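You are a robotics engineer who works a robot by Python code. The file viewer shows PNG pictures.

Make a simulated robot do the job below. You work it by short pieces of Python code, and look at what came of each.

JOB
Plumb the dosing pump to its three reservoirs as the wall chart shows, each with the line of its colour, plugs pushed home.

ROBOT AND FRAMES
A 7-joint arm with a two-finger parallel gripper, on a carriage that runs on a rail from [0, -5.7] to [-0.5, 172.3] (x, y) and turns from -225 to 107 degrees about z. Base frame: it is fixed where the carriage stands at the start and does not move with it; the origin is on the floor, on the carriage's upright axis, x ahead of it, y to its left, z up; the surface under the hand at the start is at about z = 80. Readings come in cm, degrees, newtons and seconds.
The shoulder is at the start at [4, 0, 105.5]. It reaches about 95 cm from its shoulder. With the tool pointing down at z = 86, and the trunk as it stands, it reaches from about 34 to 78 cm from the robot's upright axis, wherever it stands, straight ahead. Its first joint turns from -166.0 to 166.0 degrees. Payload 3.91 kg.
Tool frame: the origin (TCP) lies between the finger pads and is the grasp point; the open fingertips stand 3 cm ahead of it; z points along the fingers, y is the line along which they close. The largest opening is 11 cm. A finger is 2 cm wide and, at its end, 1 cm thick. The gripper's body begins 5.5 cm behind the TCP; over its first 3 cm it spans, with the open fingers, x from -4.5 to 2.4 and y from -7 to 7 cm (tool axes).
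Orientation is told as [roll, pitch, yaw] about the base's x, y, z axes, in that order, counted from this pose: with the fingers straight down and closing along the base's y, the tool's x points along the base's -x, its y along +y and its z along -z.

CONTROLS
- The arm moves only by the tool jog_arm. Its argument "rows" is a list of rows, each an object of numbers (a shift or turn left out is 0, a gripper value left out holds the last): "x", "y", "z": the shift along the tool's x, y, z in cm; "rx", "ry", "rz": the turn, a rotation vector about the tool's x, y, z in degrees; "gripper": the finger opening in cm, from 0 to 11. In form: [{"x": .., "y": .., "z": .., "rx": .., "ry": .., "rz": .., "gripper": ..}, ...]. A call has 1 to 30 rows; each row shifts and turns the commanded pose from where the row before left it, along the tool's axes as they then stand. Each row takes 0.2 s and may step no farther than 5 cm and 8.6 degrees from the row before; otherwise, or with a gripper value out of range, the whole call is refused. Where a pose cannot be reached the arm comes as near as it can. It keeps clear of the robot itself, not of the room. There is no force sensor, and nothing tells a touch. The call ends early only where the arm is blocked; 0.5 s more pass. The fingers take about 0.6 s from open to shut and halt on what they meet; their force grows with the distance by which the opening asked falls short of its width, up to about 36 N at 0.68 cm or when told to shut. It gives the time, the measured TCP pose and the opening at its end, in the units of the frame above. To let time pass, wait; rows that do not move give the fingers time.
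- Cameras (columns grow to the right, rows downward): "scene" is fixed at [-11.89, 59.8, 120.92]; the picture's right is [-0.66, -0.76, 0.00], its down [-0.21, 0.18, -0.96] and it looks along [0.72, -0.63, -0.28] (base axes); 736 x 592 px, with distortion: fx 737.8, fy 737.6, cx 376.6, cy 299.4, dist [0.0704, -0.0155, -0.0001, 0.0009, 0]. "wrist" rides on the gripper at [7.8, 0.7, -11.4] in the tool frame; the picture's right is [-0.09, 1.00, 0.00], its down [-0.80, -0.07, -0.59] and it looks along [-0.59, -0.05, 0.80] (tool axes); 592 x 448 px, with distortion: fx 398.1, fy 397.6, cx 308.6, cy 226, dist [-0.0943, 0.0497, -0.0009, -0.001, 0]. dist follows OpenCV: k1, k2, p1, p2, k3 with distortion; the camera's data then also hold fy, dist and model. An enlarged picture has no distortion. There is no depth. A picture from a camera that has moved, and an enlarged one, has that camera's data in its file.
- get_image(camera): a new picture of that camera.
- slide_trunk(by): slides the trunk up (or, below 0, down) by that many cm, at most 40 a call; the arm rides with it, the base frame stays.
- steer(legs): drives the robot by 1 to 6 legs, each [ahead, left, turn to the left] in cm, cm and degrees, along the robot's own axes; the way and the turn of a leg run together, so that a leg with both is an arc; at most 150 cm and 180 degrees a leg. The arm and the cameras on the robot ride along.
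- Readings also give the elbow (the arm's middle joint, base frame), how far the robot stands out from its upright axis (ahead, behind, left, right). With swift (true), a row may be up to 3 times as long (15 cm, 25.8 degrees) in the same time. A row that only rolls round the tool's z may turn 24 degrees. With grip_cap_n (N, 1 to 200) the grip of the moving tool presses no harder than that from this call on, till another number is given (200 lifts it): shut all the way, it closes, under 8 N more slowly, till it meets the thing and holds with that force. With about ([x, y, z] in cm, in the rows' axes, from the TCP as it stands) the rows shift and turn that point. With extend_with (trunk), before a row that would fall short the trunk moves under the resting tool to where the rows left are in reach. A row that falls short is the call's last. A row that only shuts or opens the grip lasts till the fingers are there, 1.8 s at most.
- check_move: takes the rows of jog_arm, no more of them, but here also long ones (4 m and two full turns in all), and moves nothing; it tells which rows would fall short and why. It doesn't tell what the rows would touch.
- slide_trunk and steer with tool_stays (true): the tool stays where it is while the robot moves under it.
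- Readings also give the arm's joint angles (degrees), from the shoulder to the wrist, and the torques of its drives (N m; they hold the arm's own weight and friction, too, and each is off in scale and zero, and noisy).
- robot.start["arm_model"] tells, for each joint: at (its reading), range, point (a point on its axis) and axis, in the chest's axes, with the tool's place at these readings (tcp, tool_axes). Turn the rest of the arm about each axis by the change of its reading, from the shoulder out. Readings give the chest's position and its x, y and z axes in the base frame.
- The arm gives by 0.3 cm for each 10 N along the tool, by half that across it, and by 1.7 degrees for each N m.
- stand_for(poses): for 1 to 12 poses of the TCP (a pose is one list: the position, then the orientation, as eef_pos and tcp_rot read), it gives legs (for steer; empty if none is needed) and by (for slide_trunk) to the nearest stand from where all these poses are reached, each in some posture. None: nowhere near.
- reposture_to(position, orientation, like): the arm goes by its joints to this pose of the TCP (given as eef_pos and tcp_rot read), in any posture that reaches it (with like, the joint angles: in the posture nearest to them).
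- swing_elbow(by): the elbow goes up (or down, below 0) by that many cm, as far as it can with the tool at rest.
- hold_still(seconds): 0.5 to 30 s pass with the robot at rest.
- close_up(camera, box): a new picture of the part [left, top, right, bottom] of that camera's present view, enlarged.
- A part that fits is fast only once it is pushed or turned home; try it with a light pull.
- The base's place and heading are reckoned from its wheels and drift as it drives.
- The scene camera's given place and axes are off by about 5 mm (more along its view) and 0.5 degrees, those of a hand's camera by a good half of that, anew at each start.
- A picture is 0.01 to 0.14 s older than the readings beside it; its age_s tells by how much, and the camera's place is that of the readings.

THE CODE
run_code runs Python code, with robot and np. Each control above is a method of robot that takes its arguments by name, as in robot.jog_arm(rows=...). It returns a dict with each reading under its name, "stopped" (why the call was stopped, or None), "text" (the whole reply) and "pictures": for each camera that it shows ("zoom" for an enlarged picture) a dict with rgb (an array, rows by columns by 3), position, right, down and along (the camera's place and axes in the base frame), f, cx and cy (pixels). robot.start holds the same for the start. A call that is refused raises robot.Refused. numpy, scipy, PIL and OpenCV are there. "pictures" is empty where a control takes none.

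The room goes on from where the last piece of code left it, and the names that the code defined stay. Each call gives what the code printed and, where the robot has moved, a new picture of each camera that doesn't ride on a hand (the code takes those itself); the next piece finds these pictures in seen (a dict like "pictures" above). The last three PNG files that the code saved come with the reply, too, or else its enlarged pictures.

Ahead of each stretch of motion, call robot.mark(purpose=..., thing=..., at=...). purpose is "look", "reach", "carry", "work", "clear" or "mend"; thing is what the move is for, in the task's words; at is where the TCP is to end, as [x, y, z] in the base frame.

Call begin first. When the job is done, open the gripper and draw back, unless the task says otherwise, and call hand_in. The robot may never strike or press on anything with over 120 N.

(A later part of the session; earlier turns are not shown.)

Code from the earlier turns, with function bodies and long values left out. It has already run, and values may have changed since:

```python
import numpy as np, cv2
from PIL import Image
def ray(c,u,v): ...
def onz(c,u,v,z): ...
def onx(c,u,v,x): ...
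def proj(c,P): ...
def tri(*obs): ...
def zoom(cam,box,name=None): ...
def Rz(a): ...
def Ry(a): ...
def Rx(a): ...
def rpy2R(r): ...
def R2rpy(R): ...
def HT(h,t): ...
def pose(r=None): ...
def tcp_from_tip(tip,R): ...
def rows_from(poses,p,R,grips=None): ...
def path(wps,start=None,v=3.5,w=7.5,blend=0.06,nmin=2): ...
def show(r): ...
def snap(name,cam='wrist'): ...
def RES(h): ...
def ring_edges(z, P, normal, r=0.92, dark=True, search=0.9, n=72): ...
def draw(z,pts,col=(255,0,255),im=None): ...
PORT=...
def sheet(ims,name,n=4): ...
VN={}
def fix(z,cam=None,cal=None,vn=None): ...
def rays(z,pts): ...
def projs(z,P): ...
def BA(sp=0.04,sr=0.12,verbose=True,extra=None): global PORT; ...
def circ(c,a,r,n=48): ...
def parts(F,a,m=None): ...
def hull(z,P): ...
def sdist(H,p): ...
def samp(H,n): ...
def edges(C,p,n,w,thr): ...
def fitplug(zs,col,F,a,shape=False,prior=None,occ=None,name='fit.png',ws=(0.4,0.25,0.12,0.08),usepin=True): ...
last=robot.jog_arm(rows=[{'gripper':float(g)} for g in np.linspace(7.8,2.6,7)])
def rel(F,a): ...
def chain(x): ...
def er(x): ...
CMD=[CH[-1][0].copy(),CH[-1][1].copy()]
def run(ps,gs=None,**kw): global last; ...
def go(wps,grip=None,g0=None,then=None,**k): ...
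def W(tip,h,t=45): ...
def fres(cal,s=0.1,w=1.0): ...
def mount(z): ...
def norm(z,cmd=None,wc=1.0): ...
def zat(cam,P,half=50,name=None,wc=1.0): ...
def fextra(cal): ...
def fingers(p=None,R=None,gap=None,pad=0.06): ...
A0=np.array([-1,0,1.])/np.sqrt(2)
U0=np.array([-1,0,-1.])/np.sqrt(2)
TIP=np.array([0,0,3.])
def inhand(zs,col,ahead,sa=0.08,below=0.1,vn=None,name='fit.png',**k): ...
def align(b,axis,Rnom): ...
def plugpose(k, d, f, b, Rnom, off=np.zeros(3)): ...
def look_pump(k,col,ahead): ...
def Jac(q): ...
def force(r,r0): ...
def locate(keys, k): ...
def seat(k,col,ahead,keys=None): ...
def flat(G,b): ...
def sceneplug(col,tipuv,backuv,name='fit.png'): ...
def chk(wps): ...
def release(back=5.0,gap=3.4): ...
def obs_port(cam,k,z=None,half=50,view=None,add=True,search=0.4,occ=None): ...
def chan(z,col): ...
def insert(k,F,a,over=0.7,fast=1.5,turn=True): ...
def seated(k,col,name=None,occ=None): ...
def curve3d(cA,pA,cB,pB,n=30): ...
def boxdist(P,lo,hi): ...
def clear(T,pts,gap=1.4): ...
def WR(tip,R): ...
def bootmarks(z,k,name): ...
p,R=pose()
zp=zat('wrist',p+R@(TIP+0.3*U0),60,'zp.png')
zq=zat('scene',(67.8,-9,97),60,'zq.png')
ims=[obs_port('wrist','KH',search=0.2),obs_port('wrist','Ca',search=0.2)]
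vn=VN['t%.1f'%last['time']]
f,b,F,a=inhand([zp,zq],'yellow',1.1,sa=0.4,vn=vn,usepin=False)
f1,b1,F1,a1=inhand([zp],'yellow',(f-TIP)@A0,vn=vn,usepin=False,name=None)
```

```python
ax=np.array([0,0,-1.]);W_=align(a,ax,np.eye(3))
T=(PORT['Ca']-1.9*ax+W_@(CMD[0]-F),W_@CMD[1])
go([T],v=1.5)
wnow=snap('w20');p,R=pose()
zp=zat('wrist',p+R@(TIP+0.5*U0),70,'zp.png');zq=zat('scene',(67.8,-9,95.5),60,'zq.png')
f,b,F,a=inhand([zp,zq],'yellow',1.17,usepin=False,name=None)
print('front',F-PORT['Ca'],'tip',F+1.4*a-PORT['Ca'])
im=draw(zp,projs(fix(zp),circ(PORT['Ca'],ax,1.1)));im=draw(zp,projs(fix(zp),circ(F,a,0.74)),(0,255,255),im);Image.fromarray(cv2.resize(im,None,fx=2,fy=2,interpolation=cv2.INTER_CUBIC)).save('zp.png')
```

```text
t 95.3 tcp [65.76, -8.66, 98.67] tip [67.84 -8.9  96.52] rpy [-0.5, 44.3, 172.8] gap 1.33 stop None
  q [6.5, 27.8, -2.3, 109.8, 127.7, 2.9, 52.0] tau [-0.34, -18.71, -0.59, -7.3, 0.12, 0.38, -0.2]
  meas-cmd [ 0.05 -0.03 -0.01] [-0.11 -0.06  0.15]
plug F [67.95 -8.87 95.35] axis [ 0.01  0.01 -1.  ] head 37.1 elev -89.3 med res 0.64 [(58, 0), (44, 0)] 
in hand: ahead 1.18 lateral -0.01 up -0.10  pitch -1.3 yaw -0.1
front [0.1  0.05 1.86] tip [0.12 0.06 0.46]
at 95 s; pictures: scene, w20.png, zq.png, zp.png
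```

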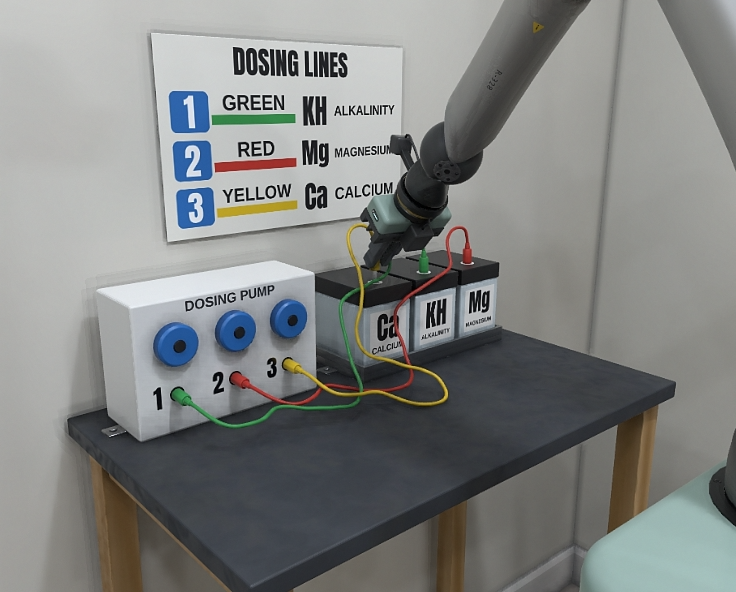

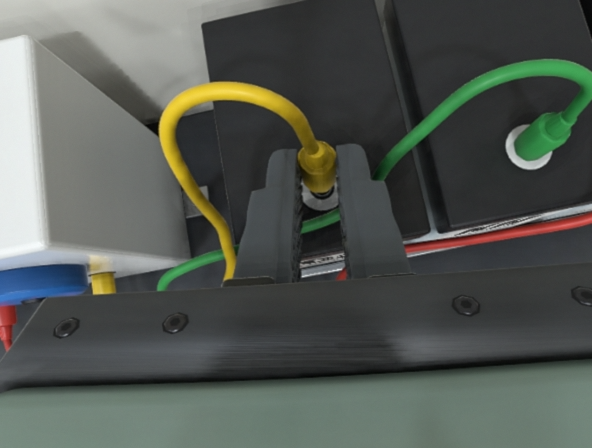

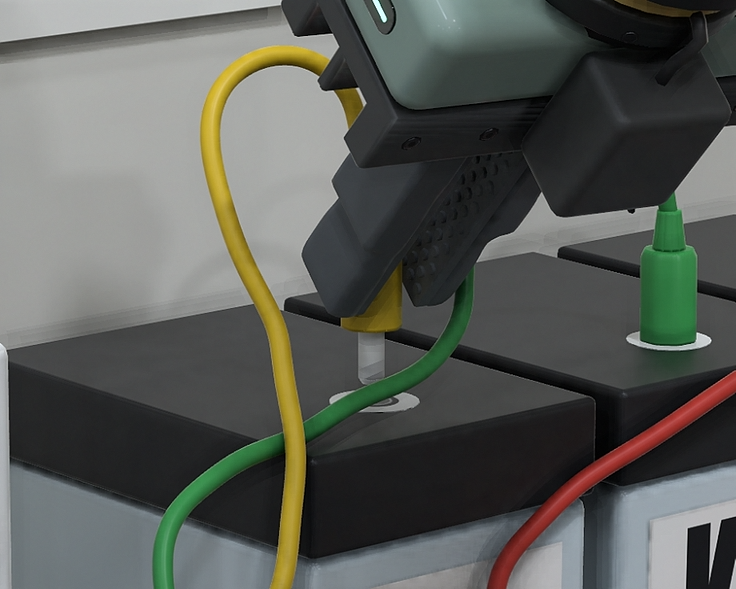

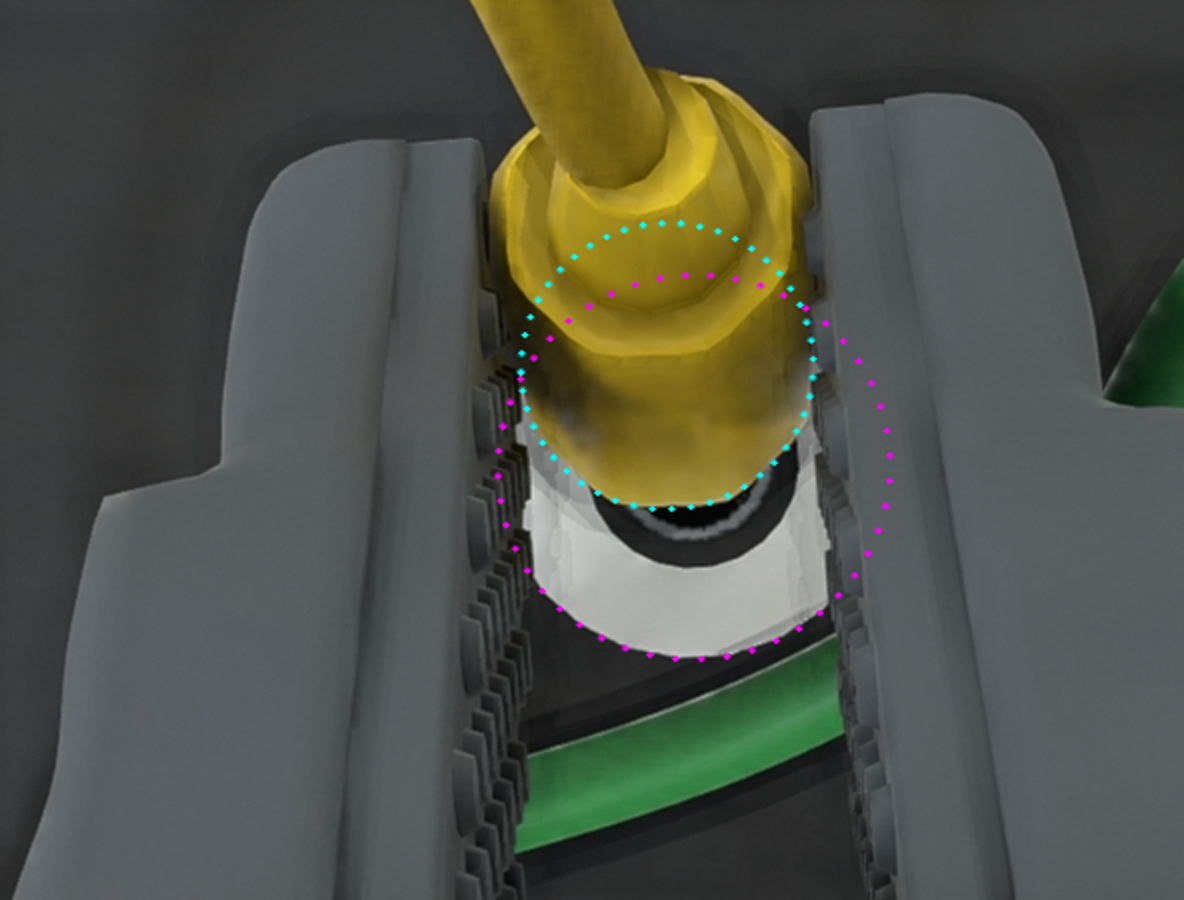

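```python
robot.mark(purpose='work',thing='push yellow plug home in the Ca port',at=[65.65,-8.7,96.75])
free=last
insert('Ca',F+[-0.01,-0.01,0],a,over=0.72,turn=False)
f2,b2,F2,a2=seat('Ca','yellow',1.17,keys=[])
zq0=zat('scene',(67.8,-9,94.5),60,'zq.png')
seated('Ca','yellow',occ=fingers())
```

```text
t 96.8 tcp [65.53, -8.73, 96.84] tip [67.63 -8.97 94.72] rpy [-0.6, 44.9, 172.7] gap 1.33 stop None
  q [-1.1, 30.2, -11.9, 110.8, 132.2, 8.3, 50.4] tau [-0.28, -11.06, 0.51, -2.81, 0.01, -0.57, -0.18]
  meas-cmd [-0.08 -0.07  0.75] [-0.12 -0.66  0.12]
plug F [67.85 -9.03 93.51] axis [ 0.04  0.   -1.  ] head 3.2 elev -87.9 med res 0.31 [(57, 0)] 
in hand: ahead 1.17 lateral 0.00 up -0.11  pitch -2.1 yaw 0.0
vn [0. 0. 0. 0. 0. 0.] front - port [ 0.01 -0.11  0.02] force [  2.12   0.31 -12.34]
plug F [67.84 -8.92 93.49] axis [-0.32  0.19 -0.93] head 149.1 elev -68.2 med res 0.39 [(32, 0)] 
Ca yellow gap to face 0.01
at 97 s; pictures: scene, zr.png, zq.png, zs.png
```

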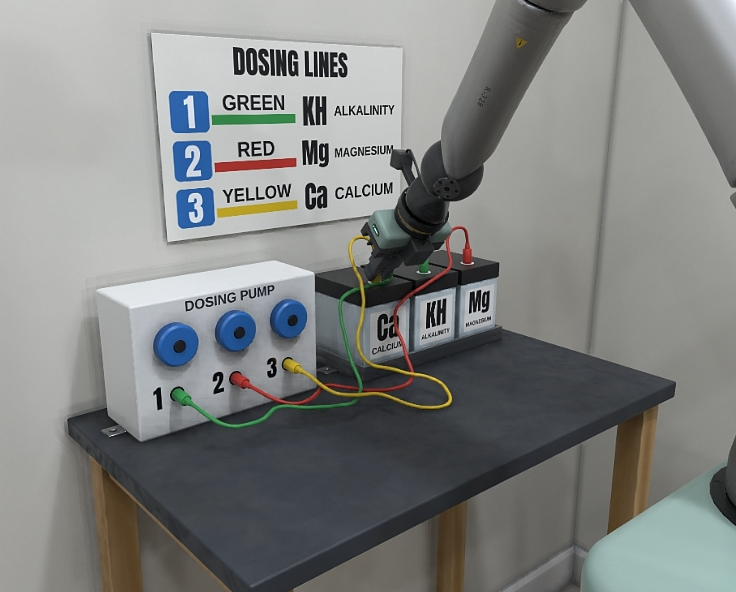

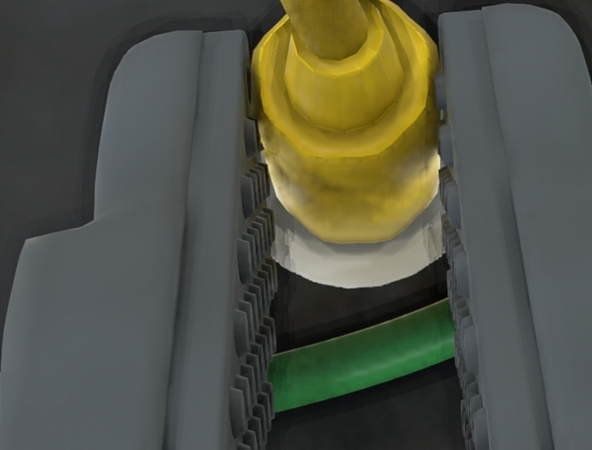

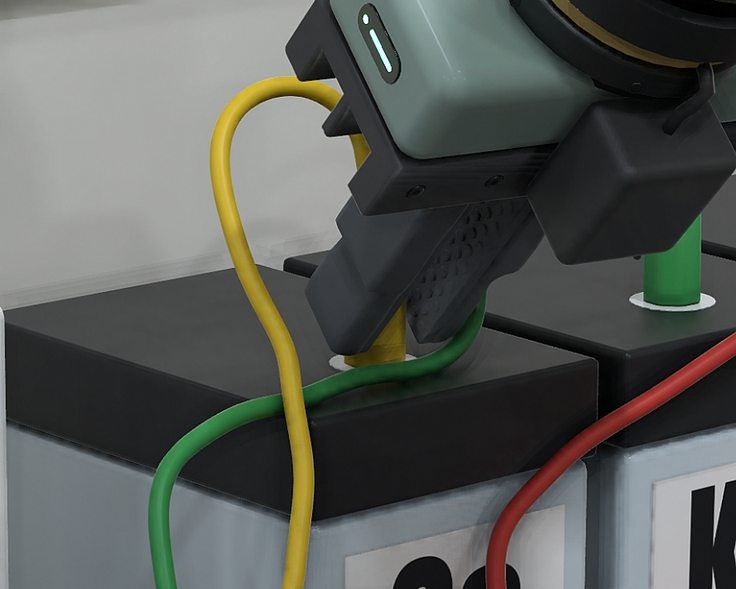

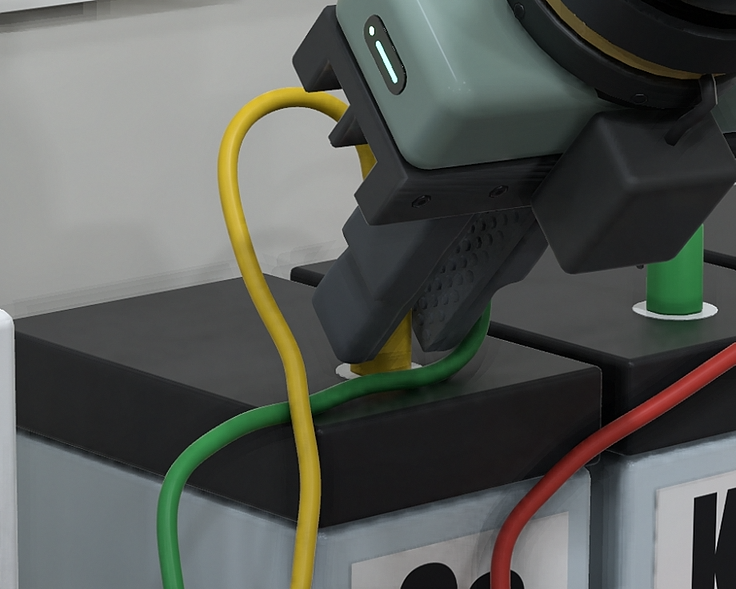

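```python
robot.mark(purpose='work',thing='light pull on yellow plug in the Ca port',at=[65.65,-8.7,97.0])
go([(CMD[0]+[0,0,0.95],CMD[1])],v=0.4)
f2,b2,F2,a2=seat('Ca','yellow',1.17,keys=[])
zq1=zat('scene',(67.8,-9,94.5),60)
Image.fromarray(np.hstack([cv2.resize(z['rgb'][220:400,280:480],None,fx=3,fy=3,interpolation=cv2.INTER_CUBIC) for z in (zq0,zq1)])).save('cmp.png')
```

```text
t 97.8 tcp [65.58, -8.73, 96.88] tip [67.65 -8.97 94.73] rpy [-0.5, 44.1, 172.8] gap 1.33 stop None
  q [1.2, 29.8, -9.0, 110.5, 130.3, 6.4, 51.4] tau [-0.69, -23.97, -0.35, -10.03, 0.01, 1.11, -0.09]
  meas-cmd [-0.03 -0.07 -0.16] [-0.09  0.14  0.15]
plug F [67.8  -8.96 93.52] axis [ 0.02  0.   -1.  ] head 10.2 elev -89.0 med res 0.36 [(58, 0)] 
in hand: ahead 1.17 lateral 0.00 up -0.10  pitch -1.9 yaw 0.0
vn [0. 0. 0. 0. 0. 0.] front - port [-0.04 -0.05  0.04] force [-2.36  1.01  8.59]
at 98 s; pictures: scene, zr.png, cmp.png
```

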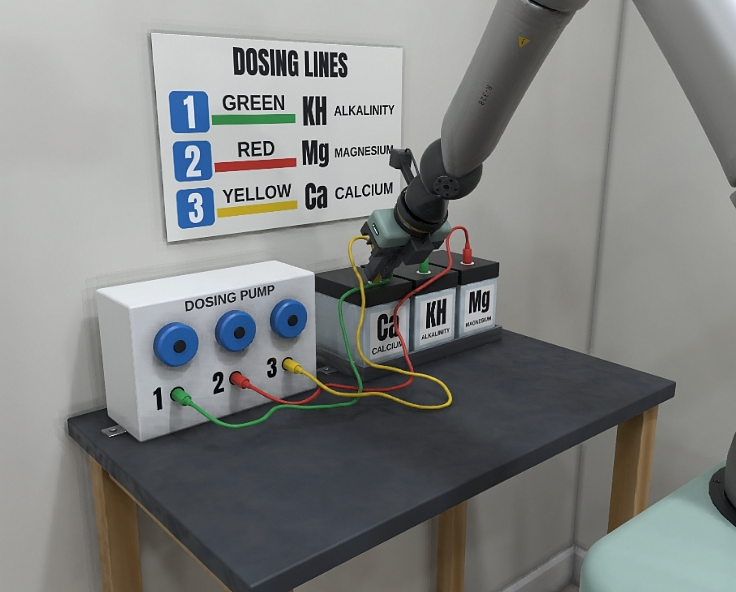

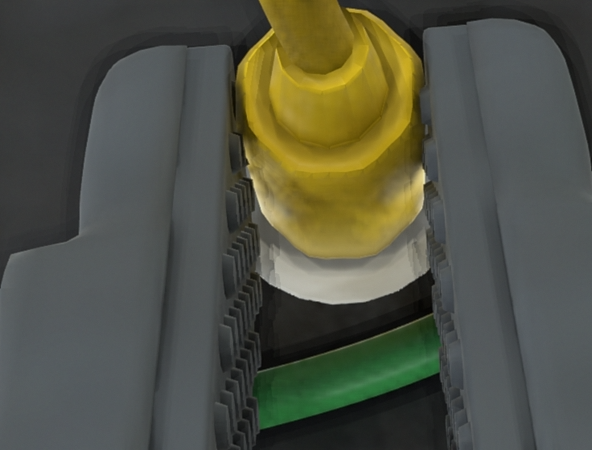

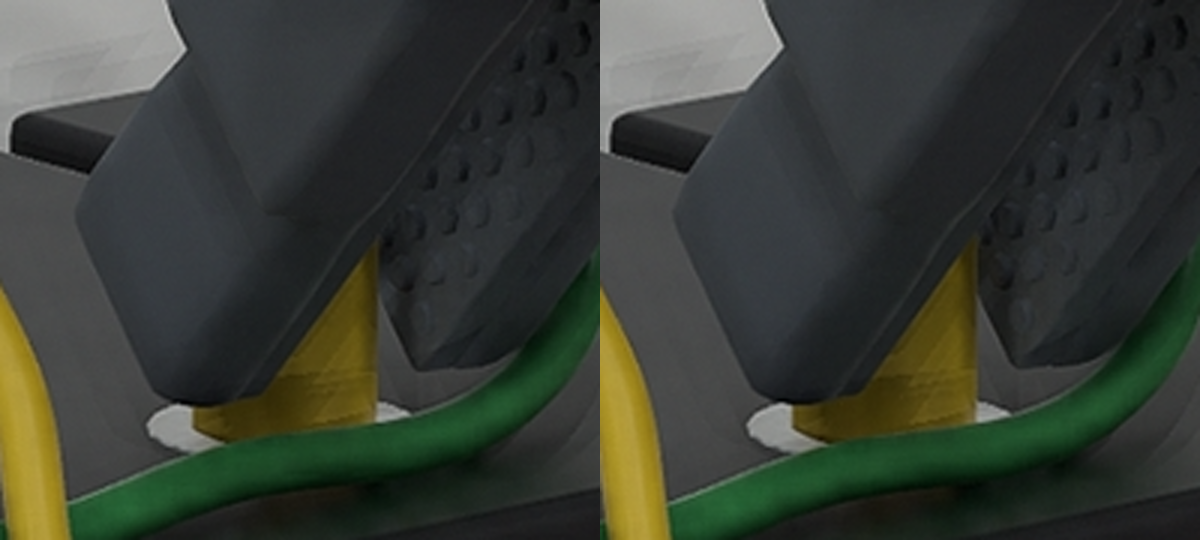

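```python
end=CMD[0]-19*CMD[1][:,2]
robot.mark(purpose='clear',thing='yellow plug in the Ca port',at=[float(v) for v in end.round(1)])
ps=[tuple(CMD)]+path([(end,CMD[1])],start=tuple(CMD),v=3.0)
gs=[2.6,None,None,None]+list(np.linspace(4,9,len(ps)-4))
run(ps,gs)
for k,c in (('1','green'),('2','red'),('3','yellow'),('Ca','yellow'),('KH','green'),('Mg','red')): seated(k,c)
zoom('scene',[140,330,340,450],'pump.png');zoom('scene',[330,210,510,350],'res.png');snap('w21')
```

```text
t 100.7 tcp [52.74, -7.23, 110.61] tip [ 54.81  -7.46 108.46] rpy [-0.5, 44.1, 172.9] gap 9.03 stop None
  q [101.0, 4.1, 94.1, 126.4, 165.1, -10.1, 12.0] tau [-0.15, -0.24, 0.61, -9.3, -0.19, 0.75, -0.23]
  meas-cmd [ 0.29 -0.07 -0.05] [-0.09  0.14  0.25]
plug F [66.67 23.59 84.94] axis [ 1.   -0.04 -0.02] head -2.3 elev -1.0 med res 0.81 [(118, 0)] 
1 green gap to face 0.05
plug F [66.7  15.58 84.94] axis [ 1.   -0.04 -0.02] head -2.1 elev -1.2 med res 0.80 [(118, 0)] 
2 red gap to face 0.05
plug F [66.72  7.58 84.95] axis [ 1.   -0.07 -0.02] head -3.8 elev -0.9 med res 1.12 [(118, 0)] 
3 yellow gap to face 0.06
plug F [67.85 -8.89 93.46] axis [-0.2   0.15 -0.97] head 142.4 elev -75.4 med res 0.09 [(89, 0)] 
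Ca yellow gap to face -0.03
plug F [ 67.89 -18.9   93.47] axis [-0.06  0.02 -1.  ] head 157.9 elev -86.3 med res 0.91 [(119, 0)] 
KH green gap to face -0.02
plug F [ 67.92 -28.9   93.48] axis [-0.04 -0.01 -1.  ] head -169.4 elev -87.7 med res 1.17 [(119, 0)] 
Mg red gap to face -0.00
at 101 s; pictures: scene, pump.png, res.png, w21.png
```

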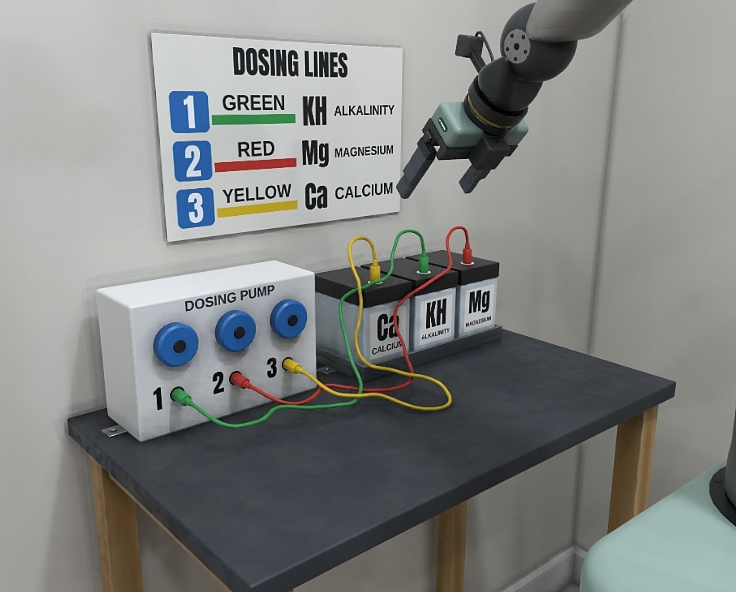

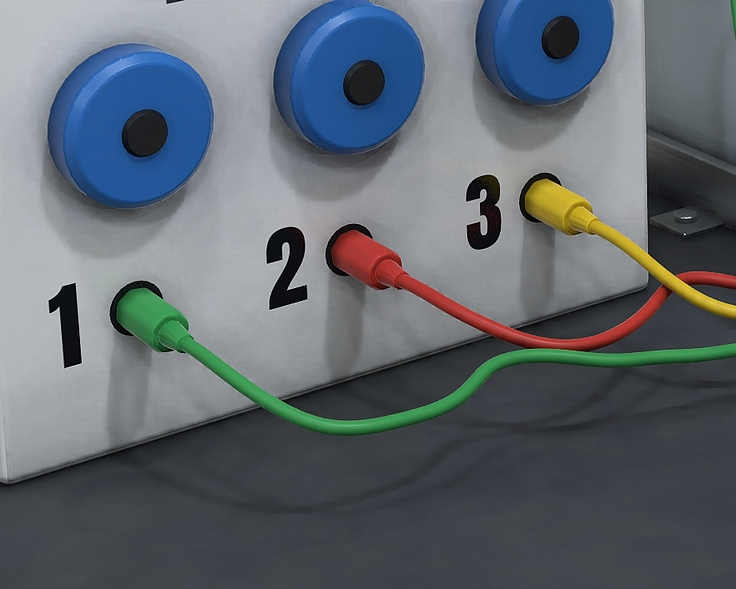

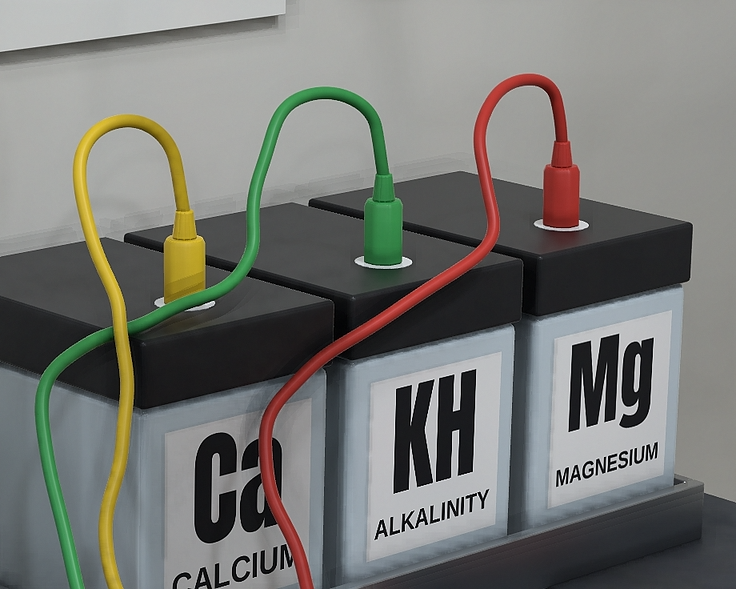

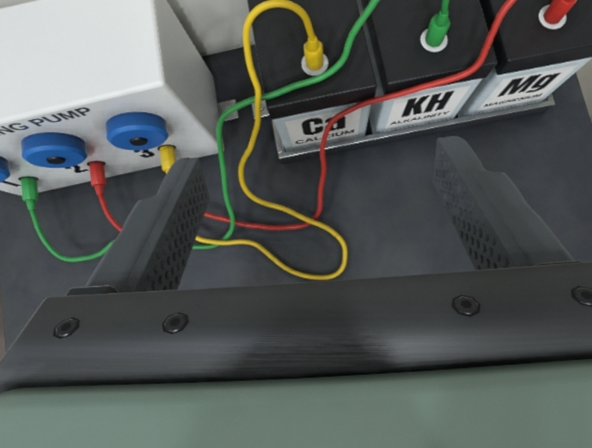

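```python
ims=[]
for k in ('Ca','KH','Mg'):
    z=zat('scene',PORT[k]+[0,0,1.5],60);zz=fix(z);im=cv2.resize(z['rgb'],None,fx=3,fy=3,interpolation=cv2.INTER_CUBIC)
    for d,r in((0,0.74),(2.3,0.74),(3.3,0.35)):
        cv2.polylines(im,[((projs(zz,circ(PORT[k]+[0,0,d],np.array([0,0,1.]),r))+1/3)*3*8).astype(np.int32)],True,(0,255,255),1,cv2.LINE_AA,3)
    c=(projs(zz,PORT[k]+[0,0,1.6])[0]*3).astype(int);ims.append(im[c[1]-300:c[1]+300,c[0]-180:c[0]+180])
Image.fromarray(np.hstack(ims)).save('cmp.png')
z=zat('wrist',PORT['Ca']+[0,0,1],50,'zp.png')
```

```text
at 101 s; pictures: cmp.png, zp.png
```

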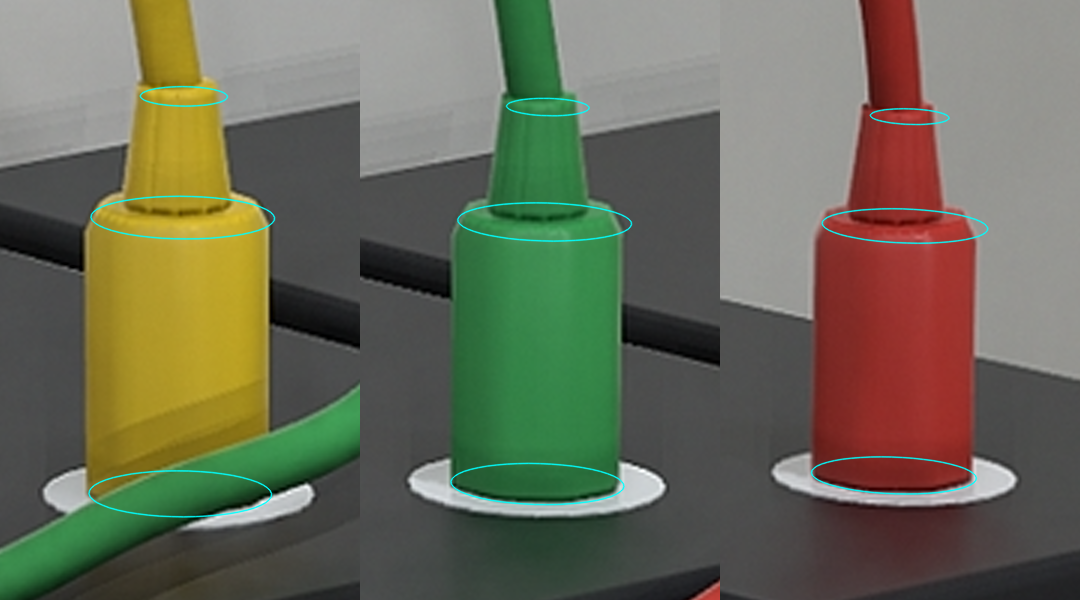

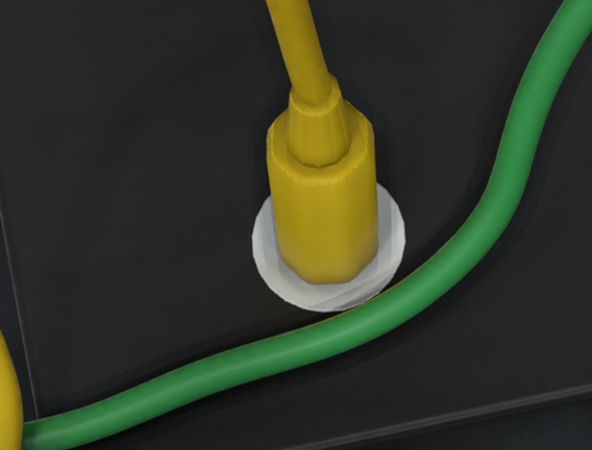

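Request:
hand_in()

```text
Handed in.
```

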